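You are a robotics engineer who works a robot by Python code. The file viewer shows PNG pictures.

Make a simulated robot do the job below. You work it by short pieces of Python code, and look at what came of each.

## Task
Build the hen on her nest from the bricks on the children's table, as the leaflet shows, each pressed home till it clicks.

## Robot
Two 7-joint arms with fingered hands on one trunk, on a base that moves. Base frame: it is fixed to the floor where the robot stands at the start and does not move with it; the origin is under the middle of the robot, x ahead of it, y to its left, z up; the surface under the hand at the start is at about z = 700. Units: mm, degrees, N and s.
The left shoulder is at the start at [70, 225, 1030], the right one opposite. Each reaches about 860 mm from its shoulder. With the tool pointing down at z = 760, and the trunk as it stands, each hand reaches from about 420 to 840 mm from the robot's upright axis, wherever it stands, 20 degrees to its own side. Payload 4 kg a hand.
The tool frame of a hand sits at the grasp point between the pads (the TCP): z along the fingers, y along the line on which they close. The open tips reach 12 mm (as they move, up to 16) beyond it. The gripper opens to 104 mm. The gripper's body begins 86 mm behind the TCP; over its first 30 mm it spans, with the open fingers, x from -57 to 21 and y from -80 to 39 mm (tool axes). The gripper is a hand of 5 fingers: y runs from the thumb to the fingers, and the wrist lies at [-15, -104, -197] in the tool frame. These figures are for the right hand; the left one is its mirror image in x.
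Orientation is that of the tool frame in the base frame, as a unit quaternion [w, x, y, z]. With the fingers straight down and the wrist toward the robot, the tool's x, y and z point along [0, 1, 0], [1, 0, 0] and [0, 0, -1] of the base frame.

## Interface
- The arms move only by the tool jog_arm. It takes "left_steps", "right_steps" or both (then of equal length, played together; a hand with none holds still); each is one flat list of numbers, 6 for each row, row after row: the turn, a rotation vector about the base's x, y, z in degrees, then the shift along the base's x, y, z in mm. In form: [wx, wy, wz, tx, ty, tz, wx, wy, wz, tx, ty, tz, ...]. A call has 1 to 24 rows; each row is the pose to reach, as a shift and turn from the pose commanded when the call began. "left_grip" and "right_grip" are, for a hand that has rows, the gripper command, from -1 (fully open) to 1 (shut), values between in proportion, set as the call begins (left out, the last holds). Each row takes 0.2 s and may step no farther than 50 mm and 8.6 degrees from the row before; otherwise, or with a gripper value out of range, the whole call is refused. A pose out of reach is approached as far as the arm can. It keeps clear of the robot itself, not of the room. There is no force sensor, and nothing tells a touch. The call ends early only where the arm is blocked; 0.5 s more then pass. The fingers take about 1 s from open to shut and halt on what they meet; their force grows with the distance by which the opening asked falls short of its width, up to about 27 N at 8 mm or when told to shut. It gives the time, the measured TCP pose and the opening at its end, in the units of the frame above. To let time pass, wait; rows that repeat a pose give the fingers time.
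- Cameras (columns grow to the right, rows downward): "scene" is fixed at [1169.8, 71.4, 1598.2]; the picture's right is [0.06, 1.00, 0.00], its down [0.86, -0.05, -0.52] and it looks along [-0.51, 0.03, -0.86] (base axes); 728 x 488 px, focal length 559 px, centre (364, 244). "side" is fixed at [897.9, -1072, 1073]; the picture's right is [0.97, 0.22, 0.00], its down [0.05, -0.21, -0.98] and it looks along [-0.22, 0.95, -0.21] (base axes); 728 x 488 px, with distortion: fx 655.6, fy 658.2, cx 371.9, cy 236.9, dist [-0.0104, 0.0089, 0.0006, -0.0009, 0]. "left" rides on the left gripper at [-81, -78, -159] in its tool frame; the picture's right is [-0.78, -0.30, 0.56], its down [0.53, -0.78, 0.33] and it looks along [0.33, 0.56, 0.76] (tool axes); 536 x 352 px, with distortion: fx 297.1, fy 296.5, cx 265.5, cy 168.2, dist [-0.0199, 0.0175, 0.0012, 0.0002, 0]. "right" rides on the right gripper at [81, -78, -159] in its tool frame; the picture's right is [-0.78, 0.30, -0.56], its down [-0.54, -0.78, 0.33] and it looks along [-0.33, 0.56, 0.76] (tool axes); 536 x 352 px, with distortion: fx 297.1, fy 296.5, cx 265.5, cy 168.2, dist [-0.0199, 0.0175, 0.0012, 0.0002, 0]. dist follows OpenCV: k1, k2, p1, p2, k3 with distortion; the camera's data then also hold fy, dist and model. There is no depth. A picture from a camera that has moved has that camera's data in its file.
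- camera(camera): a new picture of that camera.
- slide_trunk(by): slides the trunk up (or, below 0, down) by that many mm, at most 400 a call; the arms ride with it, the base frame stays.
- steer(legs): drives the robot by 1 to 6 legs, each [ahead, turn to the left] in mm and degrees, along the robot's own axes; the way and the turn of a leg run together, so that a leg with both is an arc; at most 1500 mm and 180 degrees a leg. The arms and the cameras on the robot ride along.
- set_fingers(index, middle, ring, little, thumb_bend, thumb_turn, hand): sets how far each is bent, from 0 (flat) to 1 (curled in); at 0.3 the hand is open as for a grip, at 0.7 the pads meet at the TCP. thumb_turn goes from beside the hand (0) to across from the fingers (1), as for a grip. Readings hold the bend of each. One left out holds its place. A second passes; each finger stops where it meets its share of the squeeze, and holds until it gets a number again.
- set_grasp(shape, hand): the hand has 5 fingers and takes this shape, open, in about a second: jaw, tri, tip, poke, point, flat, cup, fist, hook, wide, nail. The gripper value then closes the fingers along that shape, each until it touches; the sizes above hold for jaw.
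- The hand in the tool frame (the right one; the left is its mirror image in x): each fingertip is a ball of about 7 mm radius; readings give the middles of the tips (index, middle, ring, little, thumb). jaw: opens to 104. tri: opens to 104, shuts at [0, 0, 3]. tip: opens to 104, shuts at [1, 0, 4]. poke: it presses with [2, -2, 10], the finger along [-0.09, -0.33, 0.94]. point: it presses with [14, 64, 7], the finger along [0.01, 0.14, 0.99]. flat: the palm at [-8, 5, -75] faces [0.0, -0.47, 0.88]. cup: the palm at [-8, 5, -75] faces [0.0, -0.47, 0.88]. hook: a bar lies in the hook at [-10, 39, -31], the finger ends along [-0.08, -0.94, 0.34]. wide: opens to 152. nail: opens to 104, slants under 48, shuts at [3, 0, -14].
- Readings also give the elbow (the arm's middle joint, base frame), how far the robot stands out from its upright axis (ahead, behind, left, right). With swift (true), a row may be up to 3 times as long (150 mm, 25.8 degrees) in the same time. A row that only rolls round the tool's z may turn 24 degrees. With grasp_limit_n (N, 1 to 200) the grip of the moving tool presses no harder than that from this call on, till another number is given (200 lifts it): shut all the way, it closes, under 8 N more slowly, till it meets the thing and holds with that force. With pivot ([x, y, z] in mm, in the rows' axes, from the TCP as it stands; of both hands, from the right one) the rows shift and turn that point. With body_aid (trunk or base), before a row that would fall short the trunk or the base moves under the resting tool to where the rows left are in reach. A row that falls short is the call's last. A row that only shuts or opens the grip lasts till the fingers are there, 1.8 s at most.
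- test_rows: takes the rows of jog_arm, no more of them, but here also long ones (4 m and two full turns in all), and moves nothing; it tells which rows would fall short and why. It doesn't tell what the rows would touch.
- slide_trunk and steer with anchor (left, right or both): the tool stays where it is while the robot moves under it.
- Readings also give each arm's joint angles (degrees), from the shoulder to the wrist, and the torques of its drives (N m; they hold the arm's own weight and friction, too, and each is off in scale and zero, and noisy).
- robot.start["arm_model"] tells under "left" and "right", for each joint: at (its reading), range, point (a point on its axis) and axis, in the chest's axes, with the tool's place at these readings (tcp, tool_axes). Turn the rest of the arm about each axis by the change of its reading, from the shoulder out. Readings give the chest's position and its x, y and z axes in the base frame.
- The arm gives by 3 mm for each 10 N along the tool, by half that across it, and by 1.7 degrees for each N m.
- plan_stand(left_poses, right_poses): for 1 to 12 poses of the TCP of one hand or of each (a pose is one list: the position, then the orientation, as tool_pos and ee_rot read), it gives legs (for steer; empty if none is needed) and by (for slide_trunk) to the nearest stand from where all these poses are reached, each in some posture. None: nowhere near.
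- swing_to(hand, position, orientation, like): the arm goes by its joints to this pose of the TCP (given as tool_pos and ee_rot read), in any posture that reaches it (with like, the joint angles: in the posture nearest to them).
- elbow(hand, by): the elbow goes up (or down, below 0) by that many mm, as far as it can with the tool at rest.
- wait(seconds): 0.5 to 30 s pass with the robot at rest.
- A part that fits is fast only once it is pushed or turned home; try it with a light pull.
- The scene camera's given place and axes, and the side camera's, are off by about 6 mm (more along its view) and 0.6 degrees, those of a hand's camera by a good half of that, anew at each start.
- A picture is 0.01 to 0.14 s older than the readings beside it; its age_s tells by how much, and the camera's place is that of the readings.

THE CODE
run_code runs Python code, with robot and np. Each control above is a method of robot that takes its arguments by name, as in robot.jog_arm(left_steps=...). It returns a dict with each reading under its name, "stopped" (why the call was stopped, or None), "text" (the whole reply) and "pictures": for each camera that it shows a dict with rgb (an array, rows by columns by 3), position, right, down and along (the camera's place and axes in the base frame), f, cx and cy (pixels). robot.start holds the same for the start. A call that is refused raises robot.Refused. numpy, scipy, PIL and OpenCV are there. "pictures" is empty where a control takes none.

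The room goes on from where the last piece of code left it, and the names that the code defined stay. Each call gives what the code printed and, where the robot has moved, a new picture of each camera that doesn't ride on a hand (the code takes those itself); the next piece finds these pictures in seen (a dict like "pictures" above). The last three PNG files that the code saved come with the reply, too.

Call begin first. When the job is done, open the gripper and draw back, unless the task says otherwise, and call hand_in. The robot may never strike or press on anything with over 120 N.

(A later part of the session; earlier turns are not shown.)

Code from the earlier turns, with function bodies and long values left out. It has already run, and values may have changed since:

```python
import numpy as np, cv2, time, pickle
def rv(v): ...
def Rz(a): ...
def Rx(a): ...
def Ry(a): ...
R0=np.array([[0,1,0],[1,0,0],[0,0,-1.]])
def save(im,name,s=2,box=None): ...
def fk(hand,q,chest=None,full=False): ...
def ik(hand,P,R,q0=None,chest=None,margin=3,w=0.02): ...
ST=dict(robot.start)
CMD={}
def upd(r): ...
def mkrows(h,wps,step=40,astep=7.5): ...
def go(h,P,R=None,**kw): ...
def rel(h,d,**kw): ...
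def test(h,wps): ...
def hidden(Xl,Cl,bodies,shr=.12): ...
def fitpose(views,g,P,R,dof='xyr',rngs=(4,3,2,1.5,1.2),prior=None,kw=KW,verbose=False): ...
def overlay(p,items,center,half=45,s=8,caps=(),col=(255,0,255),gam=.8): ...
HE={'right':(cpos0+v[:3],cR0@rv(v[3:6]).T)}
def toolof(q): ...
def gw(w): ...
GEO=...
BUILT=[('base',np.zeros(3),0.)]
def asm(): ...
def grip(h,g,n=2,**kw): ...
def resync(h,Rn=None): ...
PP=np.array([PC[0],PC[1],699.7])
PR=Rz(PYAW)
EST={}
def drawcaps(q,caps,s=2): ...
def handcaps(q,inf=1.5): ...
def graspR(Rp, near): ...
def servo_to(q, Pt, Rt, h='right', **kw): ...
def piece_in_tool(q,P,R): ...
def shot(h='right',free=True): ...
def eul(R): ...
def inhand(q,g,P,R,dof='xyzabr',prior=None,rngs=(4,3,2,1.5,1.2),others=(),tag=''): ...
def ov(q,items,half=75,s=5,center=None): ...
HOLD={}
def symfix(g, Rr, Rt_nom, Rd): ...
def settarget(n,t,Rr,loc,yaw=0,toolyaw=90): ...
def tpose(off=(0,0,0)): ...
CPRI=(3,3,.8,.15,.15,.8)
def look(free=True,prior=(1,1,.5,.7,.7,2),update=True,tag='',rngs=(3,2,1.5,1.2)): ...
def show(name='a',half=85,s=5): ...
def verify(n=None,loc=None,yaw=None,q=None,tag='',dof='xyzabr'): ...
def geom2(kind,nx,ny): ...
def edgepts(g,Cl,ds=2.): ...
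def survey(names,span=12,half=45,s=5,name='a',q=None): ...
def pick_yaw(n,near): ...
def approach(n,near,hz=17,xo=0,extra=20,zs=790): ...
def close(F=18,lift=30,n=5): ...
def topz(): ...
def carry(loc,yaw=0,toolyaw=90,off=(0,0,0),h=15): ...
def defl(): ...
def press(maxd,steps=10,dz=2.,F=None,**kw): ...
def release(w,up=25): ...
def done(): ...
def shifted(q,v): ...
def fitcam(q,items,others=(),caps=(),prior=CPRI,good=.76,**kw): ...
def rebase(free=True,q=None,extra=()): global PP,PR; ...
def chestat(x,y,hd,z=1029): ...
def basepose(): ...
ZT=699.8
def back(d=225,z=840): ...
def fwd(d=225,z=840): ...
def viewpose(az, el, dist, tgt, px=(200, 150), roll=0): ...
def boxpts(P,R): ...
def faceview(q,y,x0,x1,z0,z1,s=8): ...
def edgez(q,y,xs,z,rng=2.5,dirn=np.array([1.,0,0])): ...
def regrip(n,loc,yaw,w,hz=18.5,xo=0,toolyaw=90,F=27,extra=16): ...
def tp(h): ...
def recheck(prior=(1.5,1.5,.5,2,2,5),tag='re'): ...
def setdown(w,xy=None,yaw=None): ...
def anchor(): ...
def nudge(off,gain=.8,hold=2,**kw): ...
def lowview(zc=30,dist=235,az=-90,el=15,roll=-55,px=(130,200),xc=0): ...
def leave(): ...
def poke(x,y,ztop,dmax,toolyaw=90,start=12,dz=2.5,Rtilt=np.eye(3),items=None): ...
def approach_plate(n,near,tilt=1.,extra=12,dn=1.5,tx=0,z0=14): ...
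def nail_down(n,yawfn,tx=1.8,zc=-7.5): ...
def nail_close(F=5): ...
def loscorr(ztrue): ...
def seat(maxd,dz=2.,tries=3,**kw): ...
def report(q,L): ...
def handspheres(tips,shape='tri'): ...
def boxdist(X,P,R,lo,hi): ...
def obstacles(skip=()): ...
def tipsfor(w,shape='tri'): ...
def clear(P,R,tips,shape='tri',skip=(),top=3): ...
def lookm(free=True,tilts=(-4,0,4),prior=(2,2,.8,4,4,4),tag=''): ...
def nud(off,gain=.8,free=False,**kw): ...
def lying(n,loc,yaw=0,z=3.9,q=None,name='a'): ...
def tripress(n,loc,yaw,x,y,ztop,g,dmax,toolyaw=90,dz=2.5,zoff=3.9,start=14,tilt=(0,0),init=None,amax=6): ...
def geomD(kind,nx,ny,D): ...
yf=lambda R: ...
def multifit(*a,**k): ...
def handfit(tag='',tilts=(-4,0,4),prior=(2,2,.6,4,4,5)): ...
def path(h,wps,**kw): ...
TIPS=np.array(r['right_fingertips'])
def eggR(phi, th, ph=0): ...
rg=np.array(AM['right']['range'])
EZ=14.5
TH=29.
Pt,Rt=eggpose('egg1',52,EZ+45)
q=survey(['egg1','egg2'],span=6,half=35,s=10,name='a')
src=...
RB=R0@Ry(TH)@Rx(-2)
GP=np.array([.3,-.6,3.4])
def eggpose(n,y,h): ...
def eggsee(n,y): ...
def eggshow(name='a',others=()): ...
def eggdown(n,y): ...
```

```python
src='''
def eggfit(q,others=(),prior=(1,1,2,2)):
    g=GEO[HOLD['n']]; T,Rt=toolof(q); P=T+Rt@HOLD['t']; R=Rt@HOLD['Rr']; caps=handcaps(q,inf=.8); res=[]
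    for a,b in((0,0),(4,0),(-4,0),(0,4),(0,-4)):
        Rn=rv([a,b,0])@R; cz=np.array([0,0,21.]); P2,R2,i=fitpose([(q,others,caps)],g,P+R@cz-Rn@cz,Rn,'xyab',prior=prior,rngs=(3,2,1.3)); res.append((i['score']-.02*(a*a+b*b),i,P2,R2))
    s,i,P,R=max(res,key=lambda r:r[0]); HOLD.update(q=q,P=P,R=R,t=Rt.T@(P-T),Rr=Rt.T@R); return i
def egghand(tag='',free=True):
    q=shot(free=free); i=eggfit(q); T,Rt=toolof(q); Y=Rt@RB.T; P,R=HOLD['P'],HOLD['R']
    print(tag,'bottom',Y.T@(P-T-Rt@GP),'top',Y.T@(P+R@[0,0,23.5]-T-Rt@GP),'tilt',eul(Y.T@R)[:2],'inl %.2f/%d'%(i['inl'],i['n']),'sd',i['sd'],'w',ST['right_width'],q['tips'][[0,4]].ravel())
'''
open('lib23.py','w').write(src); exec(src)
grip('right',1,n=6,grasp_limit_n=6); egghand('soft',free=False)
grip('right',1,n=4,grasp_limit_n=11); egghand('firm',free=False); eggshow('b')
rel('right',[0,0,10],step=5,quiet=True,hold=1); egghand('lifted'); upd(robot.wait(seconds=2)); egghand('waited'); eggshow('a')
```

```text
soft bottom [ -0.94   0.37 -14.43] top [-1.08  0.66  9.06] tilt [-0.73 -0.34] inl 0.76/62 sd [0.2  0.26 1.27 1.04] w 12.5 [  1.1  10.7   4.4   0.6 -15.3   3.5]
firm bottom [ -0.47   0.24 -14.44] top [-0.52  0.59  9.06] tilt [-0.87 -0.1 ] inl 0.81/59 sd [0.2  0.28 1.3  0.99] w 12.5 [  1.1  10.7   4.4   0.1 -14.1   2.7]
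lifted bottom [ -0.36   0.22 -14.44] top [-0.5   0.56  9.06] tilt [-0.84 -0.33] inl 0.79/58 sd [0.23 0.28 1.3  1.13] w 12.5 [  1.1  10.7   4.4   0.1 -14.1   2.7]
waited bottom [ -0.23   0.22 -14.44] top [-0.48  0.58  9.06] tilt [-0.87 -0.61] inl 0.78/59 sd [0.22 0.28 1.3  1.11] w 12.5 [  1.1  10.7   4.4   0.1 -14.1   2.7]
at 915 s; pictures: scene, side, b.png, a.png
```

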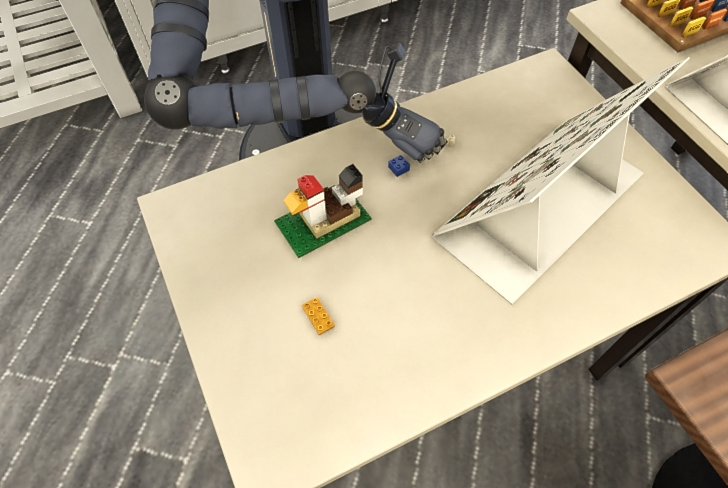

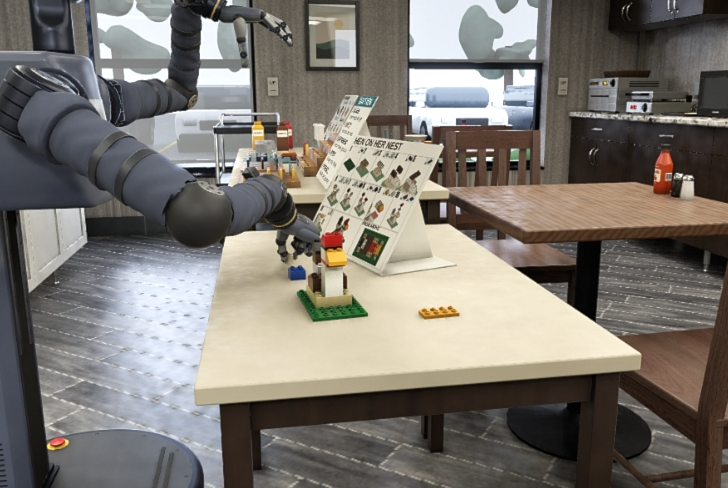

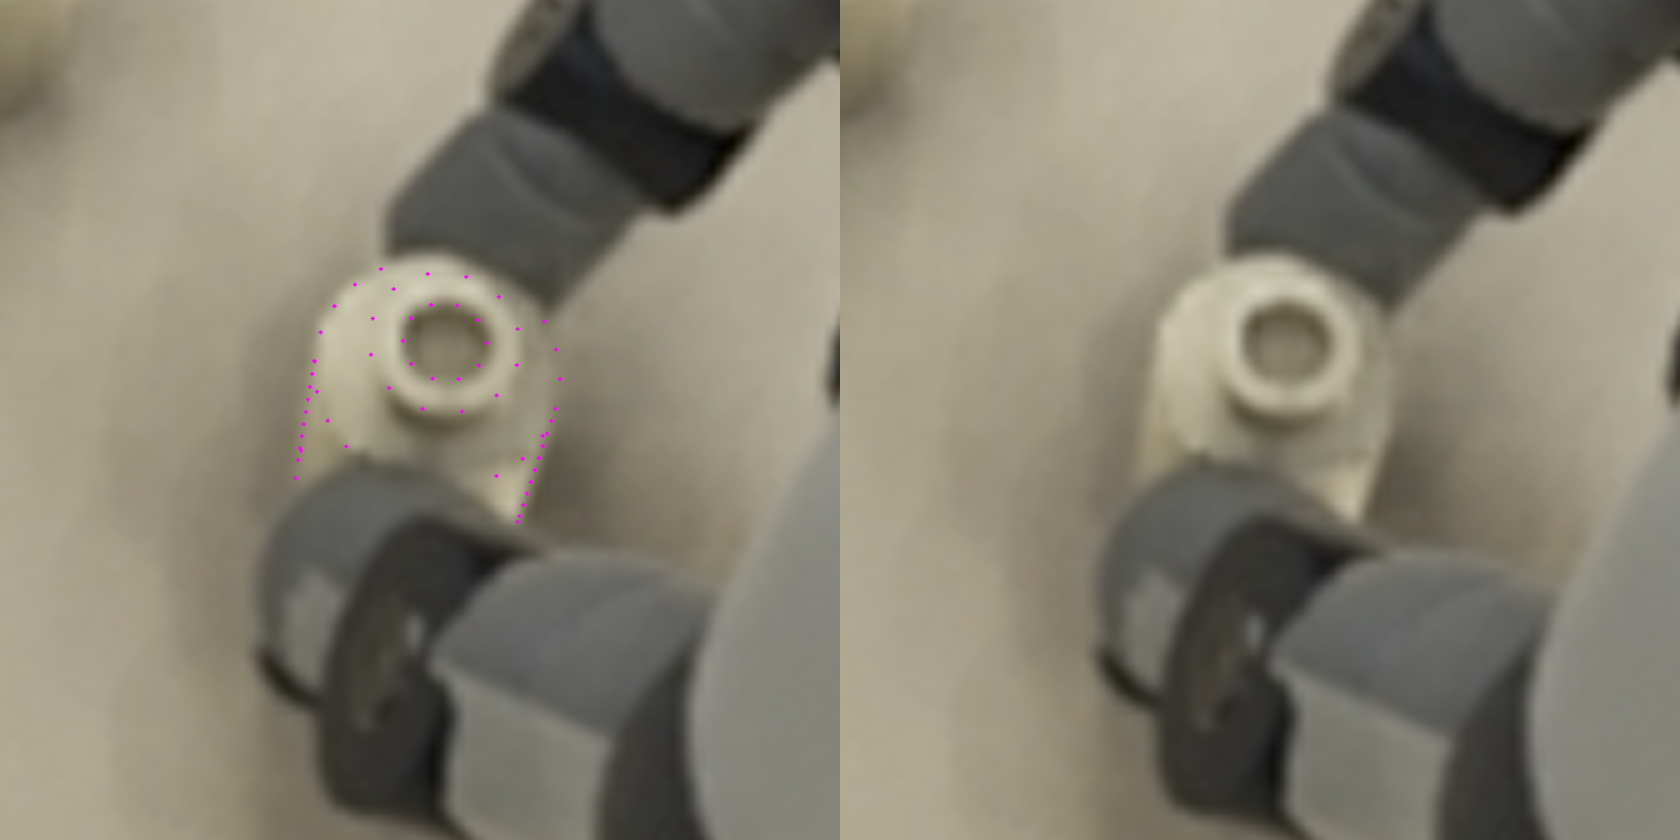

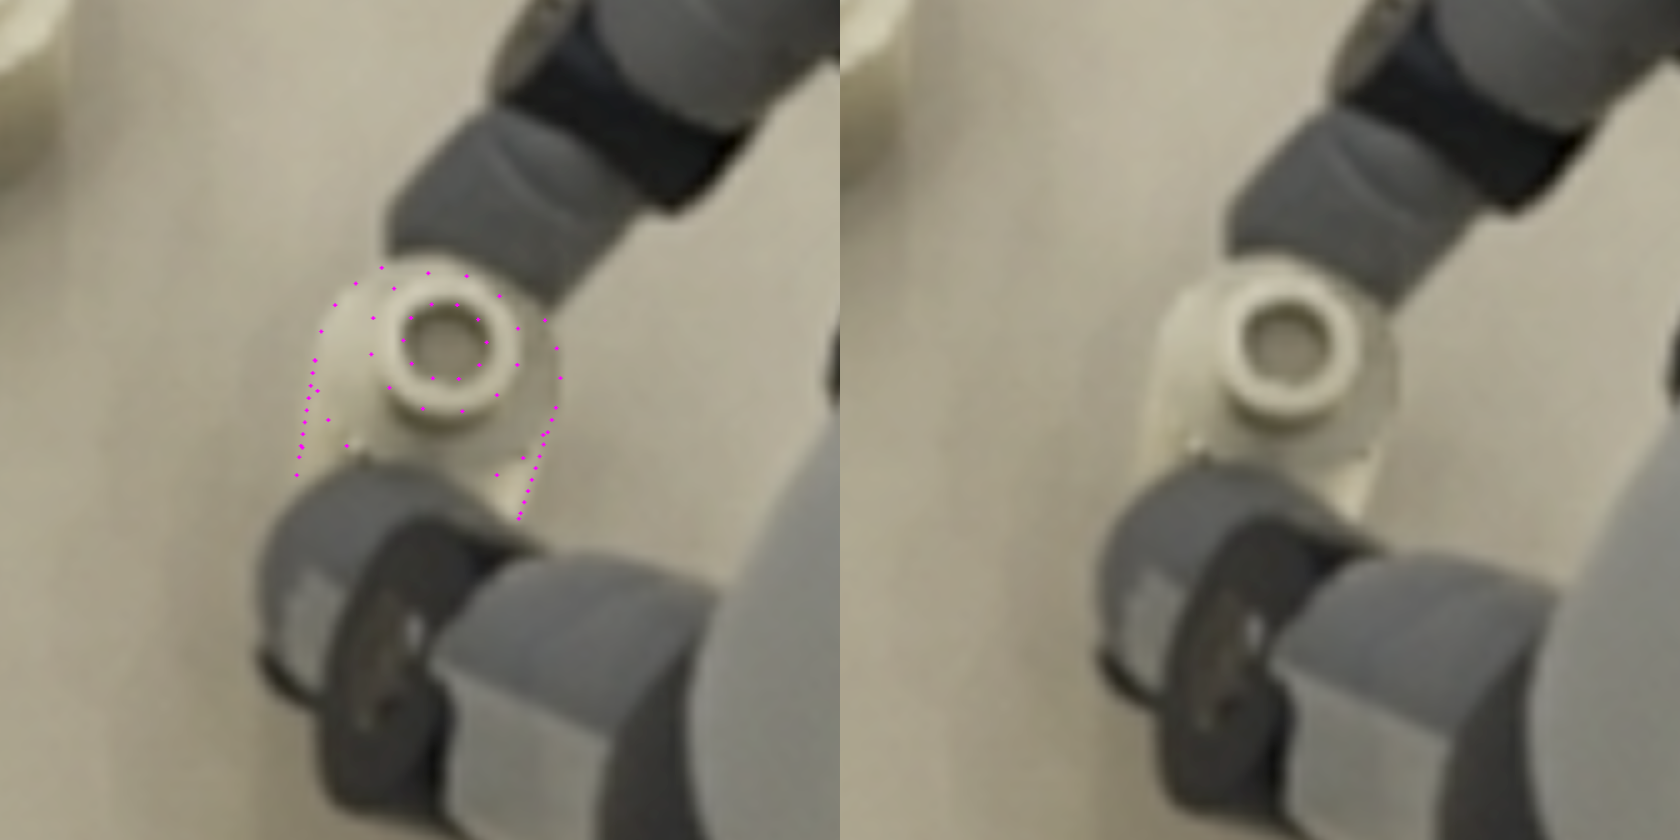

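```python
src='''
def sweep(wps,skip=(),tips=None,forearm=True):
    tips=np.array(ST['right_fingertips']) if tips is None else tips; worst=[]; qq=np.array(ST['right_joint angles']); fmin=1e9; emax=0; elow=1e9
    for P,R in mkrows('right',wps,step=15,astep=5):
        worst.append([x for x in clear(P,R,tips,ST['right_shape'],skip=skip,top=3) if x[1] not in('table',)][0]+(np.round(P).tolist(),))
        if forearm:
            qq,e=ik('right',P,R,q0=qq); pts=fk('right',qq,full=True)[2]; W=np.array([pts[3]+(pts[5]-pts[3])*s for s in np.linspace(0,1,15)])
            fmin=min(fmin,min((boxdist(W,*o[1:])-55).min() for o in obstacles(skip))); emax=max(emax,e)
    print('worst',sorted(worst)[:2],'forearm %.0f ikerr %.1f'%(fmin,emax)); return sorted(worst)[0][0],fmin
def eggt(off):
    Rt=PR@Rz(HOLD['yaw'])@RB; return PP+PR@(HOLD['loc']+np.array(off,float))-Rt@HOLD['t'],Rt
def egglook(tag='',free=True,prior=(1,1,1.5,1.5),reset=True):
    q=shot(free=free); g=GEO[HOLD['n']]; T,Rt=toolof(q)
    q,info=fitcam(q,asm(),[(g,T+Rt@HOLD['t'],Rt@HOLD['Rr'])],handcaps(q),prior=CPRI,good=.72); i=eggfit(q,asm(),prior); T,Rt=toolof(q)
    P,R=HOLD['P'],HOLD['R']; e=PR.T@(P-PP)-HOLD['loc']; et=PR.T@(P+R@[0,0,23.5]-PP)-HOLD['loc']-[0,0,23.5]; HOLD.update(e=e,et=et,er=eul(PR.T@R))
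    print(tag,'bottom',e,'top',et[:2],'tilt',HOLD['er'][:2],'inl %.2f/%d'%(i['inl'],i['n']),'| cam',info['d'][[0,1,2,5]],info['inl'],'| defl',PR.T@(T-q['cmd'][0]),'w',ST['right_width']); return q
'''
open('lib24.py','w').write(src); exec(src)
HOLD.update(loc=np.array([56,-24,6.4]),yaw=75)
c,Rc=CMD['right']; P1,R1=eggt([45,-35,60]); P2,_=eggt([12,-12,25])
wps=[([c[0],c[1],880],Rc),([P1[0],P1[1],880],R1),(P1,R1),(P2,R1)]
w,f=sweep(wps,skip=['egg1']); t=test('right',[(np.array(a,float),b) for a,b in wps]); print(t[:100])
if w>8 and f>20 and t.startswith('every'):
    path('right',wps[:2],step=30,quiet=True); print(ST['right_elbow'],ST['right_joint angles']); egghand('high')
    if ST['right_elbow'][2]<1000: upd(robot.elbow(hand='right',by=50)); resync('right'); print(ST['right_elbow'],ST['right_joint angles'])
    path('right',wps[2:3],step=20,quiet=True); print(ST['right_elbow'],ST['right_joint angles']); q=egglook('far'); save(q,'b',2); eggshow('a',asm())
```

```text
worst [(22.4, 'blue', 'f3', [410.0, 245.0, 741.0]), (23.6, 'oslope', 'f0', [571.0, -60.0, 748.0])] forearm 76 ikerr 0.0
every row is in reach
right fingertips at the last pose, as now bent (base frame): [[581.0, -55.0, 7
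[293.2, -475.4, 1057.3] [62.5, 92.4, -65.4, 123.4, 78.8, -40.5, 56.0]
high bottom [  1.06   0.23 -14.37] top [-0.56  0.6   9.07] tilt [-0.92 -3.94] inl 0.64/53 sd [0.32 0.18 0.99 1.42] w 12.5 [  1.1  10.7   4.4   0.1 -14.1   2.7]
[308.9, -466.9, 1041.4] [52.8, 88.7, -73.1, 119.9, 61.3, -27.3, 64.6]
far bottom [ 44.98 -33.82  60.38] top [ 45.42 -33.98] tilt [0.38 1.09] inl 0.80/49 | cam [ 1.41 -0.9   0.04  0.17] 0.78 | defl [0.98 1.   0.24] w 12.5
at 920 s; pictures: scene, side, b.png, a.png
```

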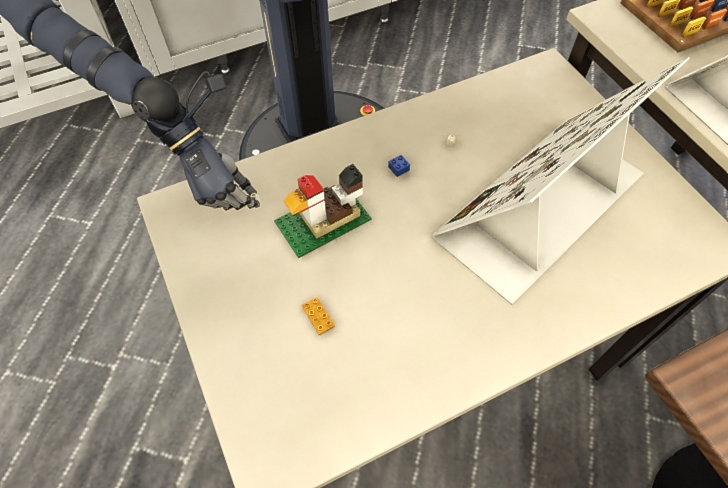

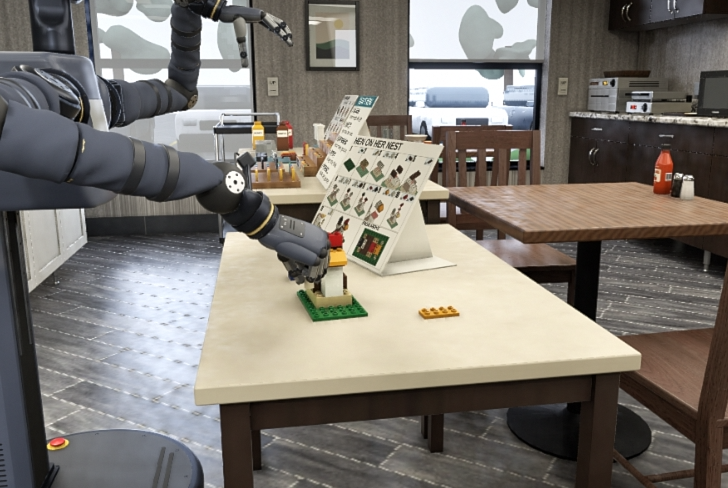

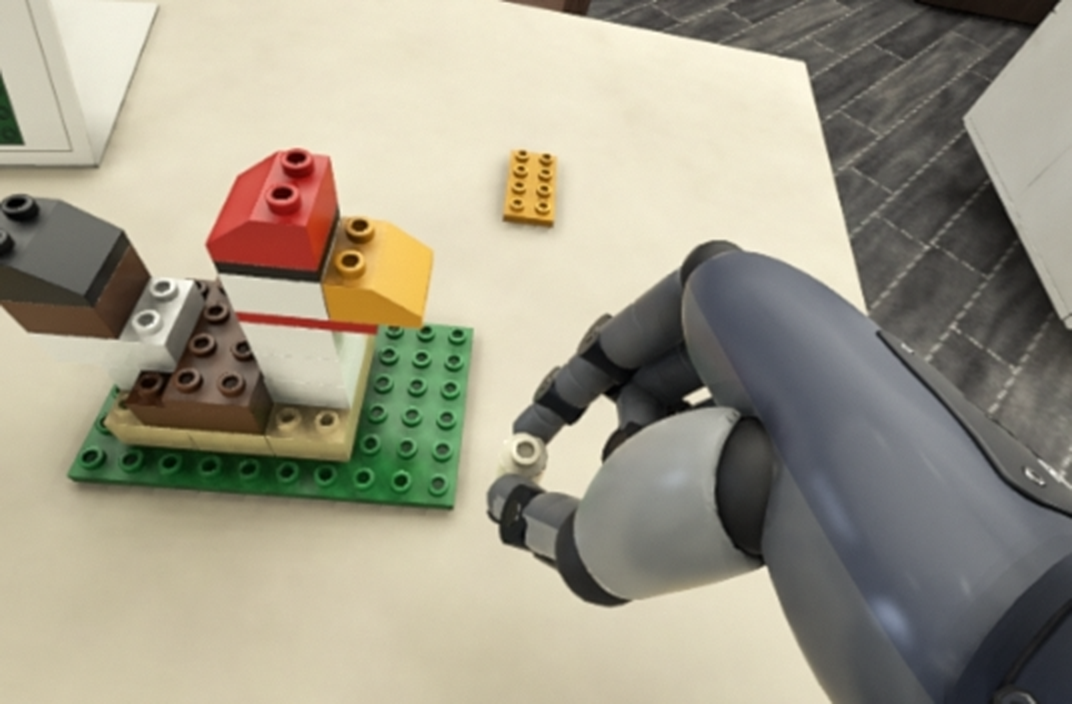

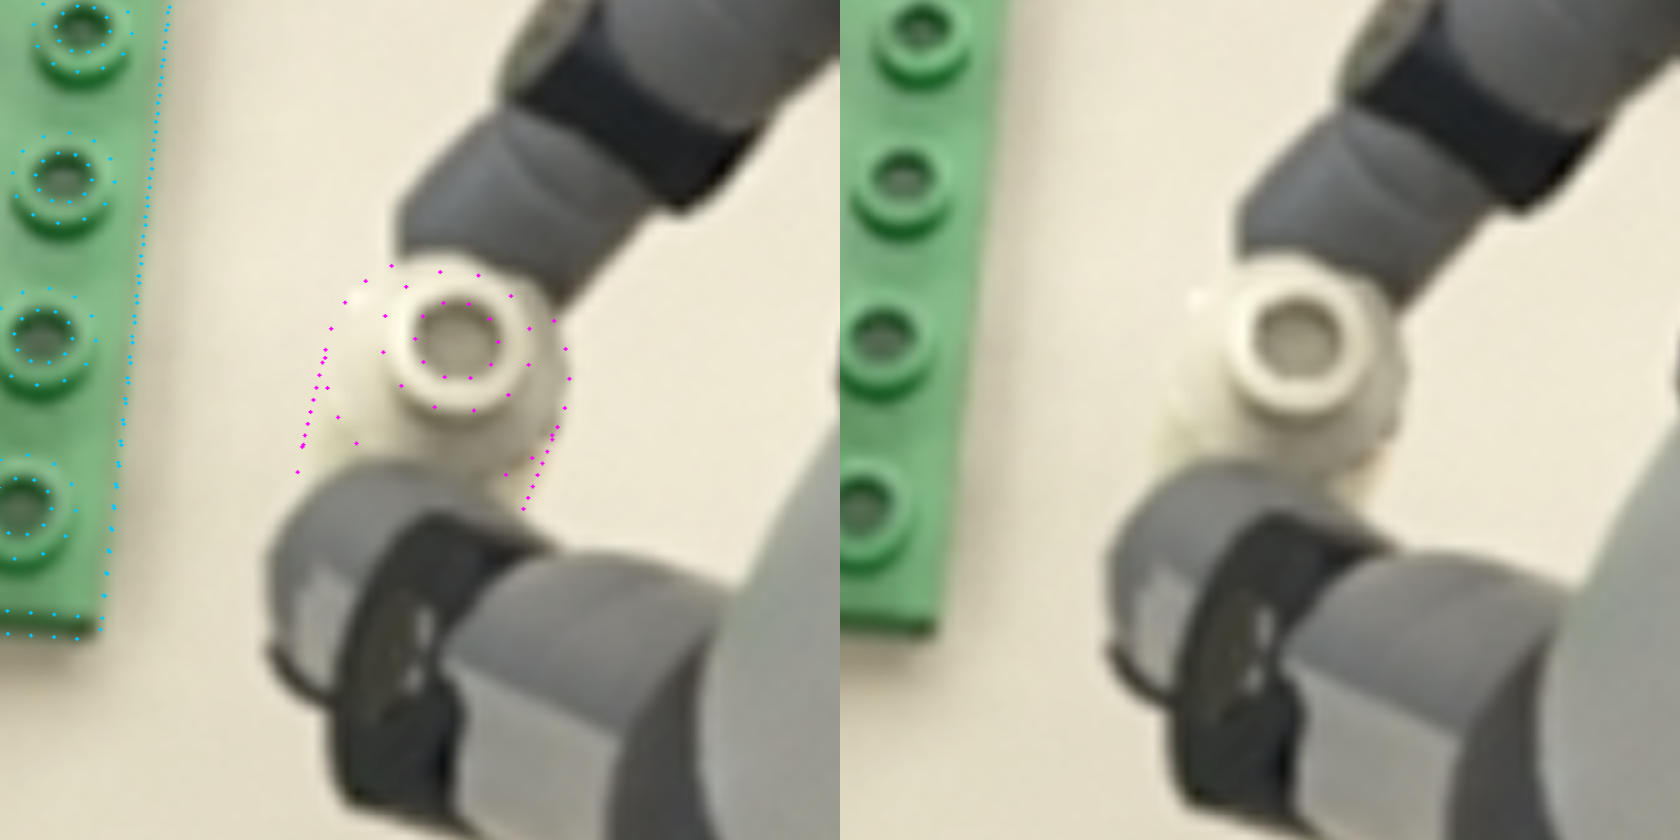

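```python
def eggreset():
    # keep the top where it is seen, take the egg as upright in the level hand
    top=HOLD['t']+HOLD['Rr']@[0,0,22.]; HOLD['Rr']=RB.T.copy(); HOLD['t']=top-HOLD['Rr']@[0,0,22.]
eggreset(); servo_to(HOLD['q'],*eggt([12,-12,25]),step=12,quiet=True,hold=1); egglook('mid')
eggreset(); servo_to(HOLD['q'],*eggt([0,0,10]),step=6,quiet=True,hold=1); q=egglook('near')
save(q,'b',2); eggshow('a',asm())
```

```text
mid bottom [ 11.51 -13.12  24.39] top [ 11.54 -13.2 ] tilt [0.19 0.07] inl 0.84/58 | cam [ 0.81 -0.51 -0.19  0.11] 0.77 | defl [ 0.54  0.   -0.31] w 12.5
near bottom [-0.06  0.06  9.87] top [-0.28  0.3 ] tilt [-0.57 -0.55] inl 0.75/56 | cam [-0.42 -0.98 -0.43 -0.13] 0.72 | defl [ 0.66 -0.41 -0.43] w 12.5
at 923 s; pictures: scene, side, b.png, a.png
```

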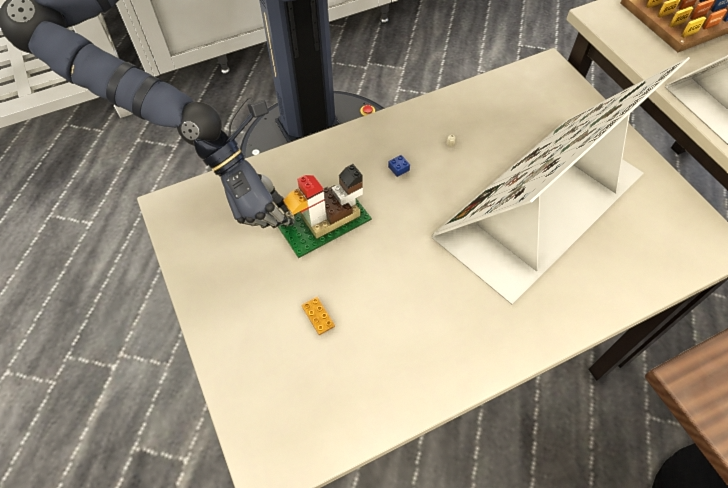

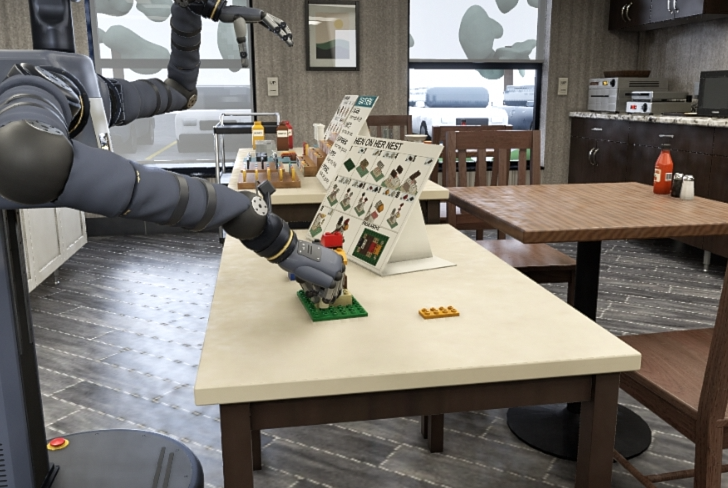

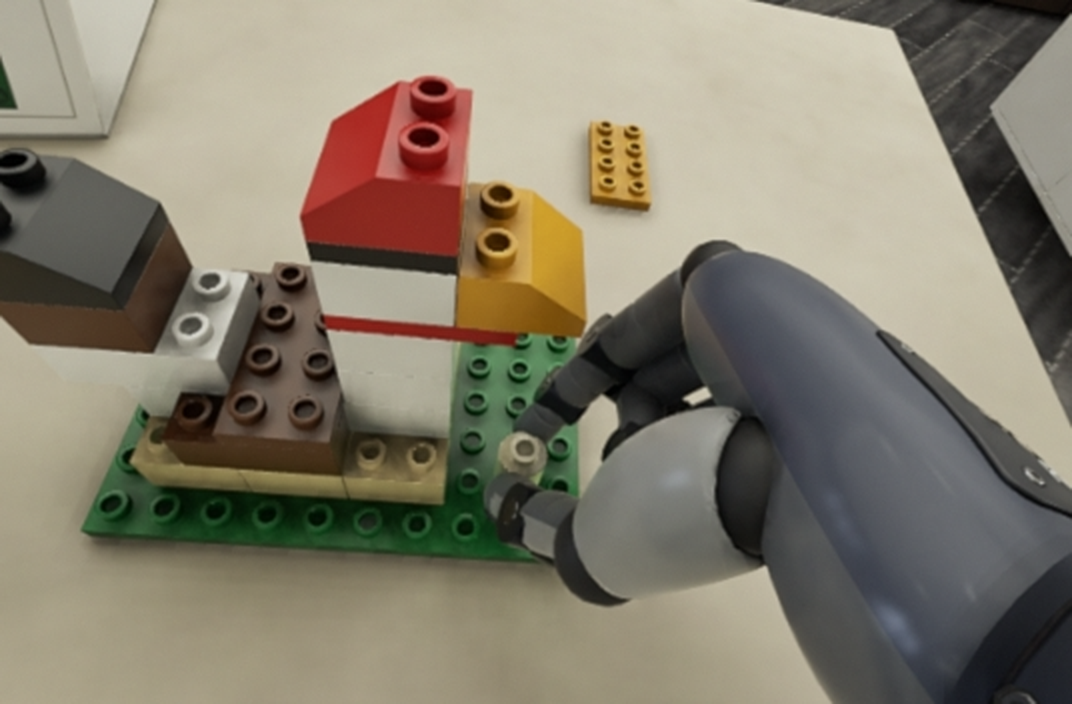

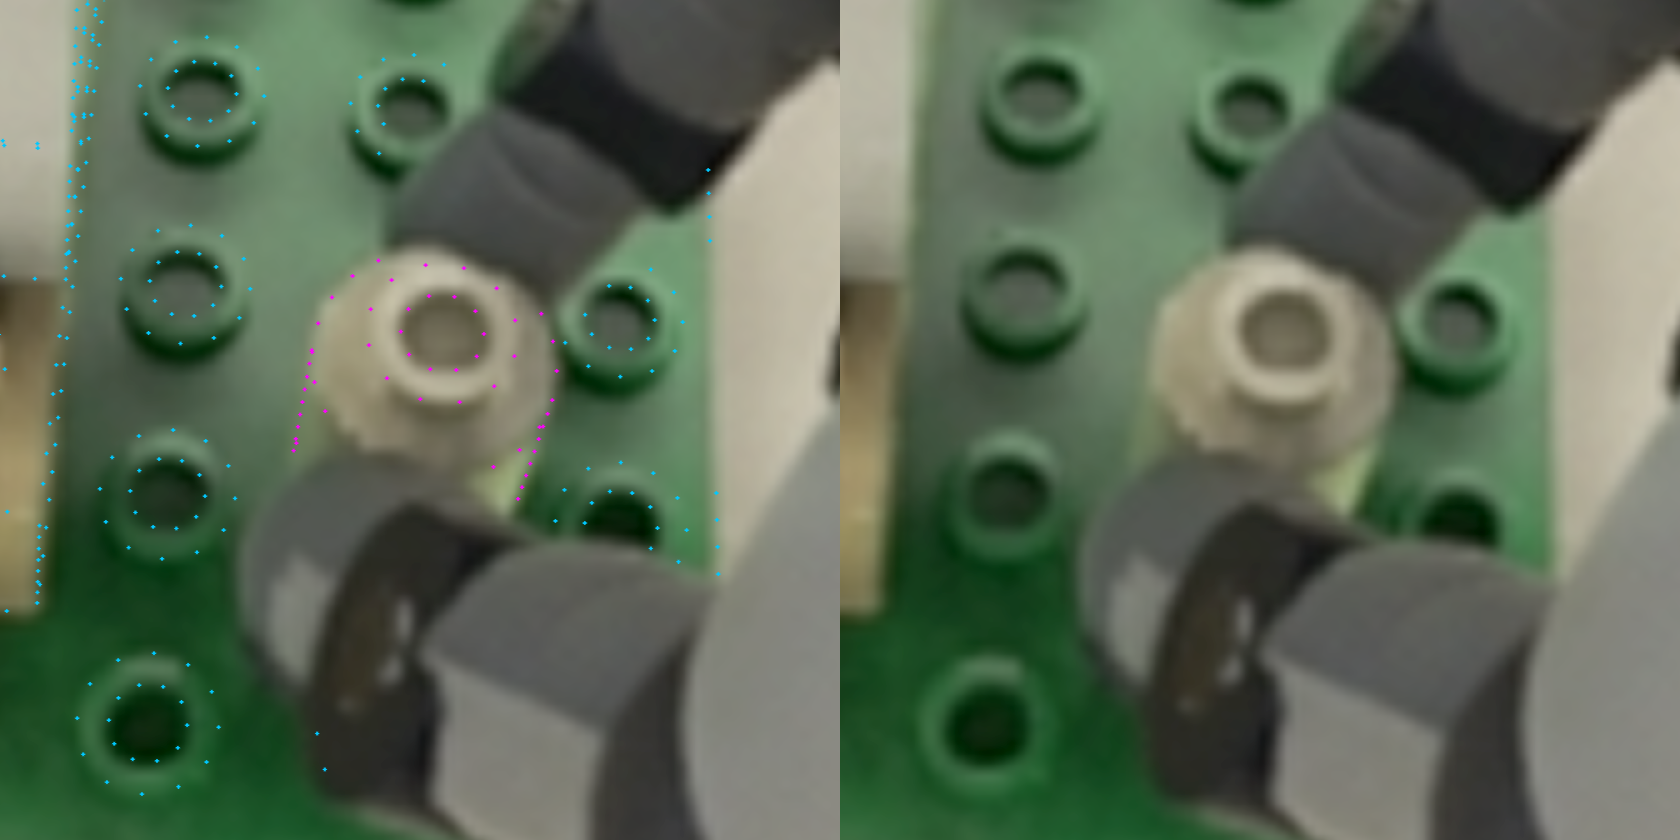

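```python
def emid(): return np.r_[.5*(HOLD['e'][:2]+HOLD['et'][:2]),HOLD['e'][2]]
def eggnudge(off,n=4,tol=.35):
    for k in range(n):
        d=np.array(off,float)-emid(); d[:2]*=.6; rel('right',PR@d,quiet=True,hold=2,step=4); eggreset(); egglook('nu',free=False)
        if np.abs(emid()[:2]-off[:2]).max()<tol: break
def eggpress(maxd,dz=1.,n=12):
    for k in range(n):
        rel('right',[0,0,-dz],quiet=True,hold=0); egglook('pr',free=False)
        if defl()>maxd or np.abs(HOLD['er'][:2]).max()>7: break
eggnudge([0,0,5.3])
eggpress(2.2)
eggshow('a',asm())
```

```text
nu bottom [ 0.17 -0.73  6.48] top [0.53 0.85] tilt [-3.85  0.9 ] inl 0.84/58 | cam [ 0.63 -0.96 -0.35  0.04] 0.7 | defl [ 0.74 -0.19  0.71] w 10.1
pr bottom [ 0.52 -0.56  5.33] top [0.46 1.  ] tilt [-3.8  -0.14] inl 0.92/59 | cam [-0.47 -0.37  0.37  0.06] 0.72 | defl [ 0.73 -0.03  0.55] w 10.0
pr bottom [ 0.33 -0.57  4.22] top [0.2  0.84] tilt [-3.44 -0.31] inl 0.76/59 | cam [-1.46 -0.37 -0.   -0.09] 0.71 | defl [ 0.46 -0.22  0.45] w 10.0
pr bottom [ 0.39 -0.42  3.63] top [0.07 0.96] tilt [-3.37 -0.78] inl 0.84/58 | cam [-0.23 -0.46 -0.19 -0.06] 0.72 | defl [ 0.38 -0.14  0.86] w 10.0
pr bottom [ 0.45 -0.33  3.58] top [0.08 0.99] tilt [-3.24 -0.89] inl 0.84/61 | cam [-0.24 -0.41 -0.04 -0.07] 0.72 | defl [ 0.39 -0.15  1.81] w 10.0
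pr bottom [ 0.39 -0.18  2.26] top [-0.33  1.2 ] tilt [-3.36 -1.75] inl 0.81/58 | cam [ 0.58  0.25 -0.14 -0.1 ] 0.71 | defl [ 0.63 -0.15  1.48] w 11.9
pr bottom [ 0.45 -0.29  1.3 ] top [-0.24  1.08] tilt [-3.35 -1.68] inl 0.79/56 | cam [ 0.44 -0.02 -0.62 -0.06] 0.71 | defl [ 0.76 -0.34  1.53] w 12.3
pr bottom [ 0.47 -0.19  0.31] top [-0.14  1.14] tilt [-3.25 -1.5 ] inl 0.91/54 | cam [ 0.34 -1.08  0.16 -0.12] 0.73 | defl [ 0.8  -0.33  1.54] w 12.3
pr bottom [ 0.32 -0.16 -0.36] top [-0.55  1.1 ] tilt [-3.08 -2.11] inl 0.79/56 | cam [-0.03 -0.49 -0.58 -0.05] 0.72 | defl [ 0.31 -0.11  1.86] w 12.4
pr bottom [ 0.83  1.07 -0.58] top [-0.6   0.88] tilt [ 0.46 -3.5 ] inl 0.73/56 | cam [ 0.01 -0.33 -0.54 -0.06] 0.72 | defl [ 0.48 -0.23  2.64] w 12.5
at 928 s; pictures: scene, side, a.png
```

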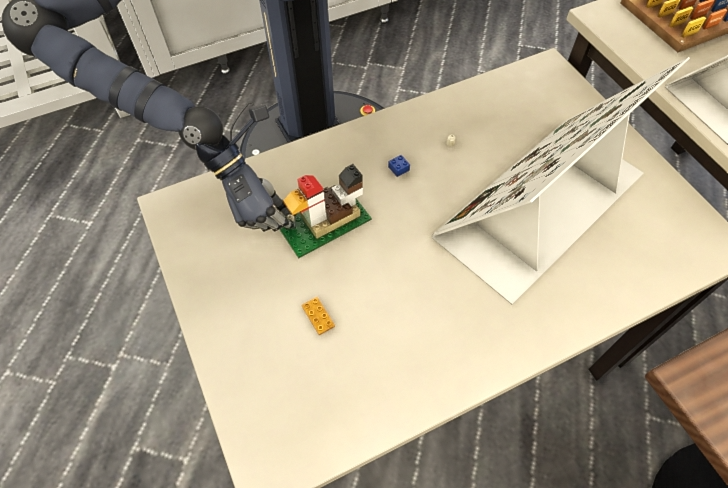

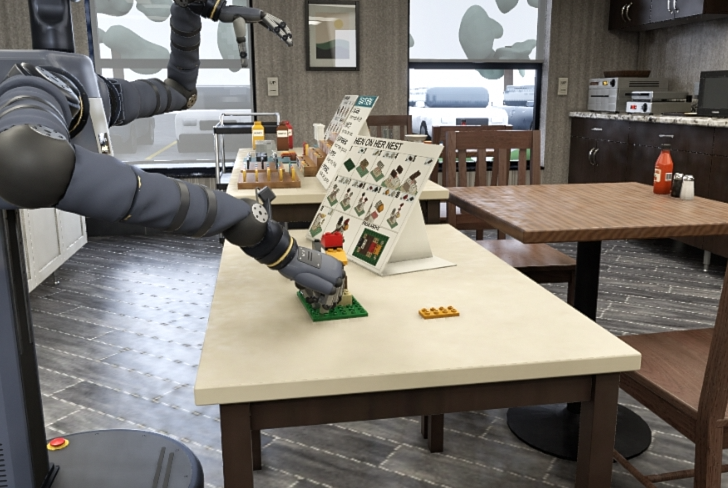

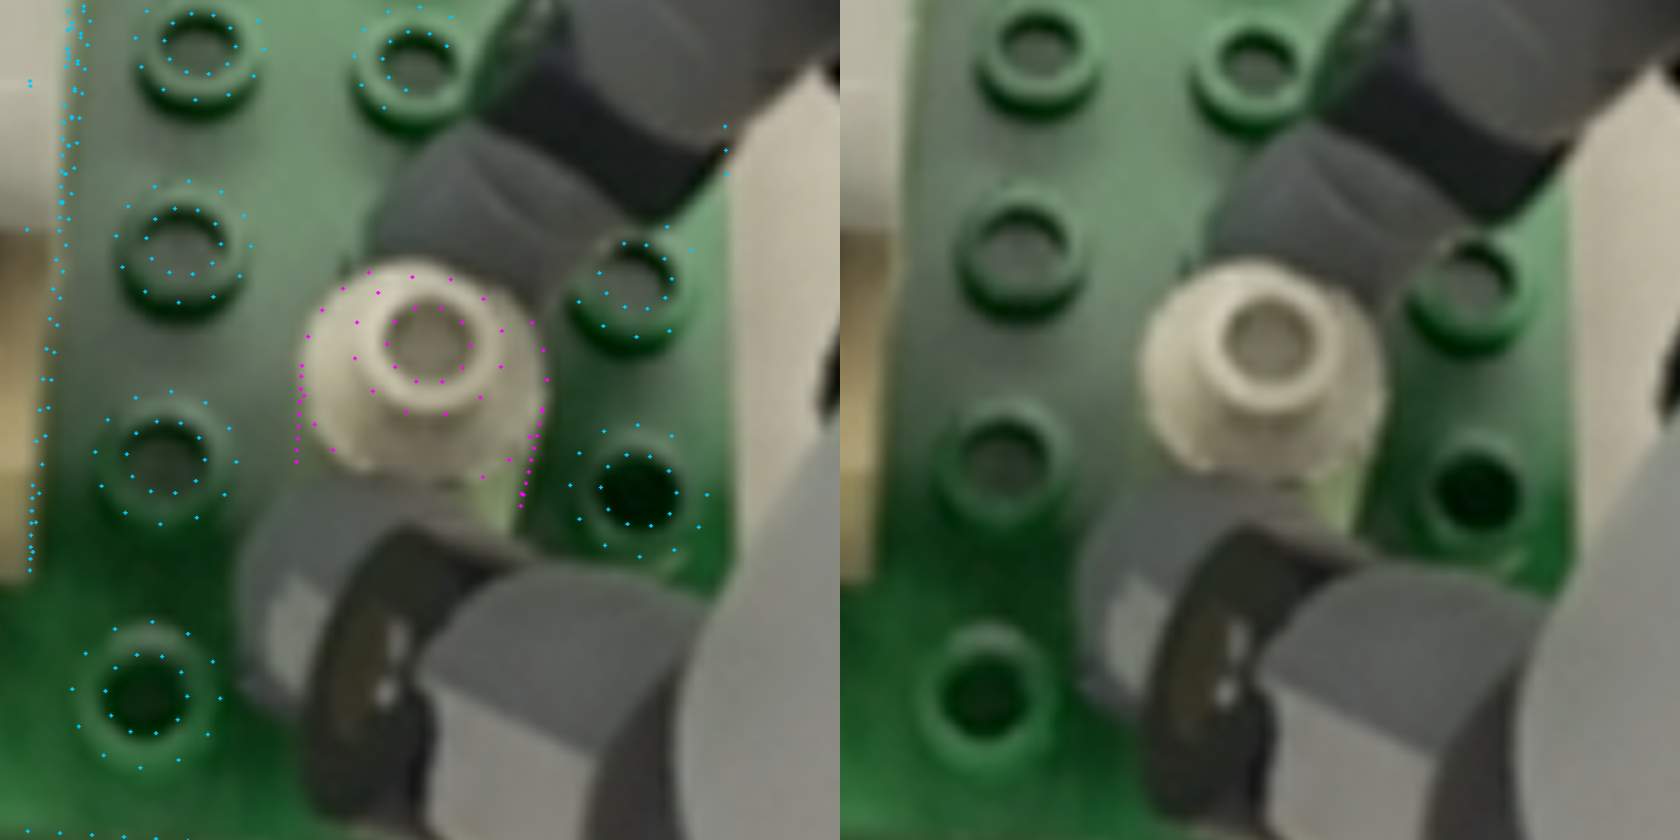

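```python
eggpress(4.3,n=3)
rel('right',[0,0,max(0,defl()-1.)],quiet=True,step=3,hold=1); grip('right',gw(25),n=5)
def eggcheck(n,loc,name='a'):
    q=shot(); g=GEO[n]; it=(g,PP+PR@np.array(loc,float),PR); A=[a for a,b in zip(asm(),BUILT) if b[0]!=n]; caps=handcaps(q)
    q,info=fitcam(q,A,[it],caps,prior=CPRI,good=.72)
    for dof in('z','xy','xyab','zab'):
        P,R,i=fitpose([(q,A,caps)],*it,dof,rngs=(4,3,2,1.3)); print(dof,PR.T@(P-PP)-loc,eul(PR.T@R)[:2],'inl %.2f/%d'%(i['inl'],i['n']))
    save(np.hstack([ov(q,[it]+A,half=42,s=10),overlay(q,[],it[1]+[0,0,10],42,10)]),name,1); return q
q=eggcheck('egg1',HOLD['loc'],'b')
c,Rc=CMD['right']; wps=[(c+PR@[3,0,24],Rc),(c+PR@[30,-10,35],Rc)]; w,f=sweep(wps,skip=['egg1'])
if w>0: path('right',wps,step=8,quiet=True); q=eggcheck('egg1',HOLD['loc'],'a')
```

```text
pr bottom [ 0.3  -0.19 -0.68] top [-0.29  0.89] tilt [-2.64 -1.45] inl 0.79/53 | cam [ 0.04 -0.41 -0.52 -0.09] 0.71 | defl [ 0.53 -0.23  3.55] w 12.5
pr bottom [ 0.38  0.05 -0.72] top [-0.31  1.07] tilt [-2.49 -1.69] inl 0.80/55 | cam [-0.39 -0.45 -0.15 -0.07] 0.72 | defl [ 0.51 -0.13  4.5 ] w 12.9
z [0.   0.   1.33] [-0.  0.] inl 0.69/71
xy [-0.01  0.65 -0.  ] [-0.  0.] inl 0.69/71
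xyab [0.31 0.7  0.  ] [ 0.13 -1.22] inl 0.75/67
zab [ 0.2  -0.07  1.25] [-0.42 -1.2 ] inl 0.72/71
worst [(12.9, 'base', 'thumb', [576.0, -45.0, 733.0]), (18.5, 'oslope', 'f0', [577.0, -46.0, 745.0])] forearm 124 ikerr 0.0
z [0.   0.   1.27] [-0.  0.] inl 0.79/71
xy [-0.08  0.52 -0.  ] [-0.  0.] inl 0.75/71
xyab [-0.17  0.03  0.  ] [-1.54  0.29] inl 0.87/71
zab [0.02 0.04 1.35] [ 0.27 -0.11] inl 0.75/71
at 933 s; pictures: scene, side, b.png, a.png
```

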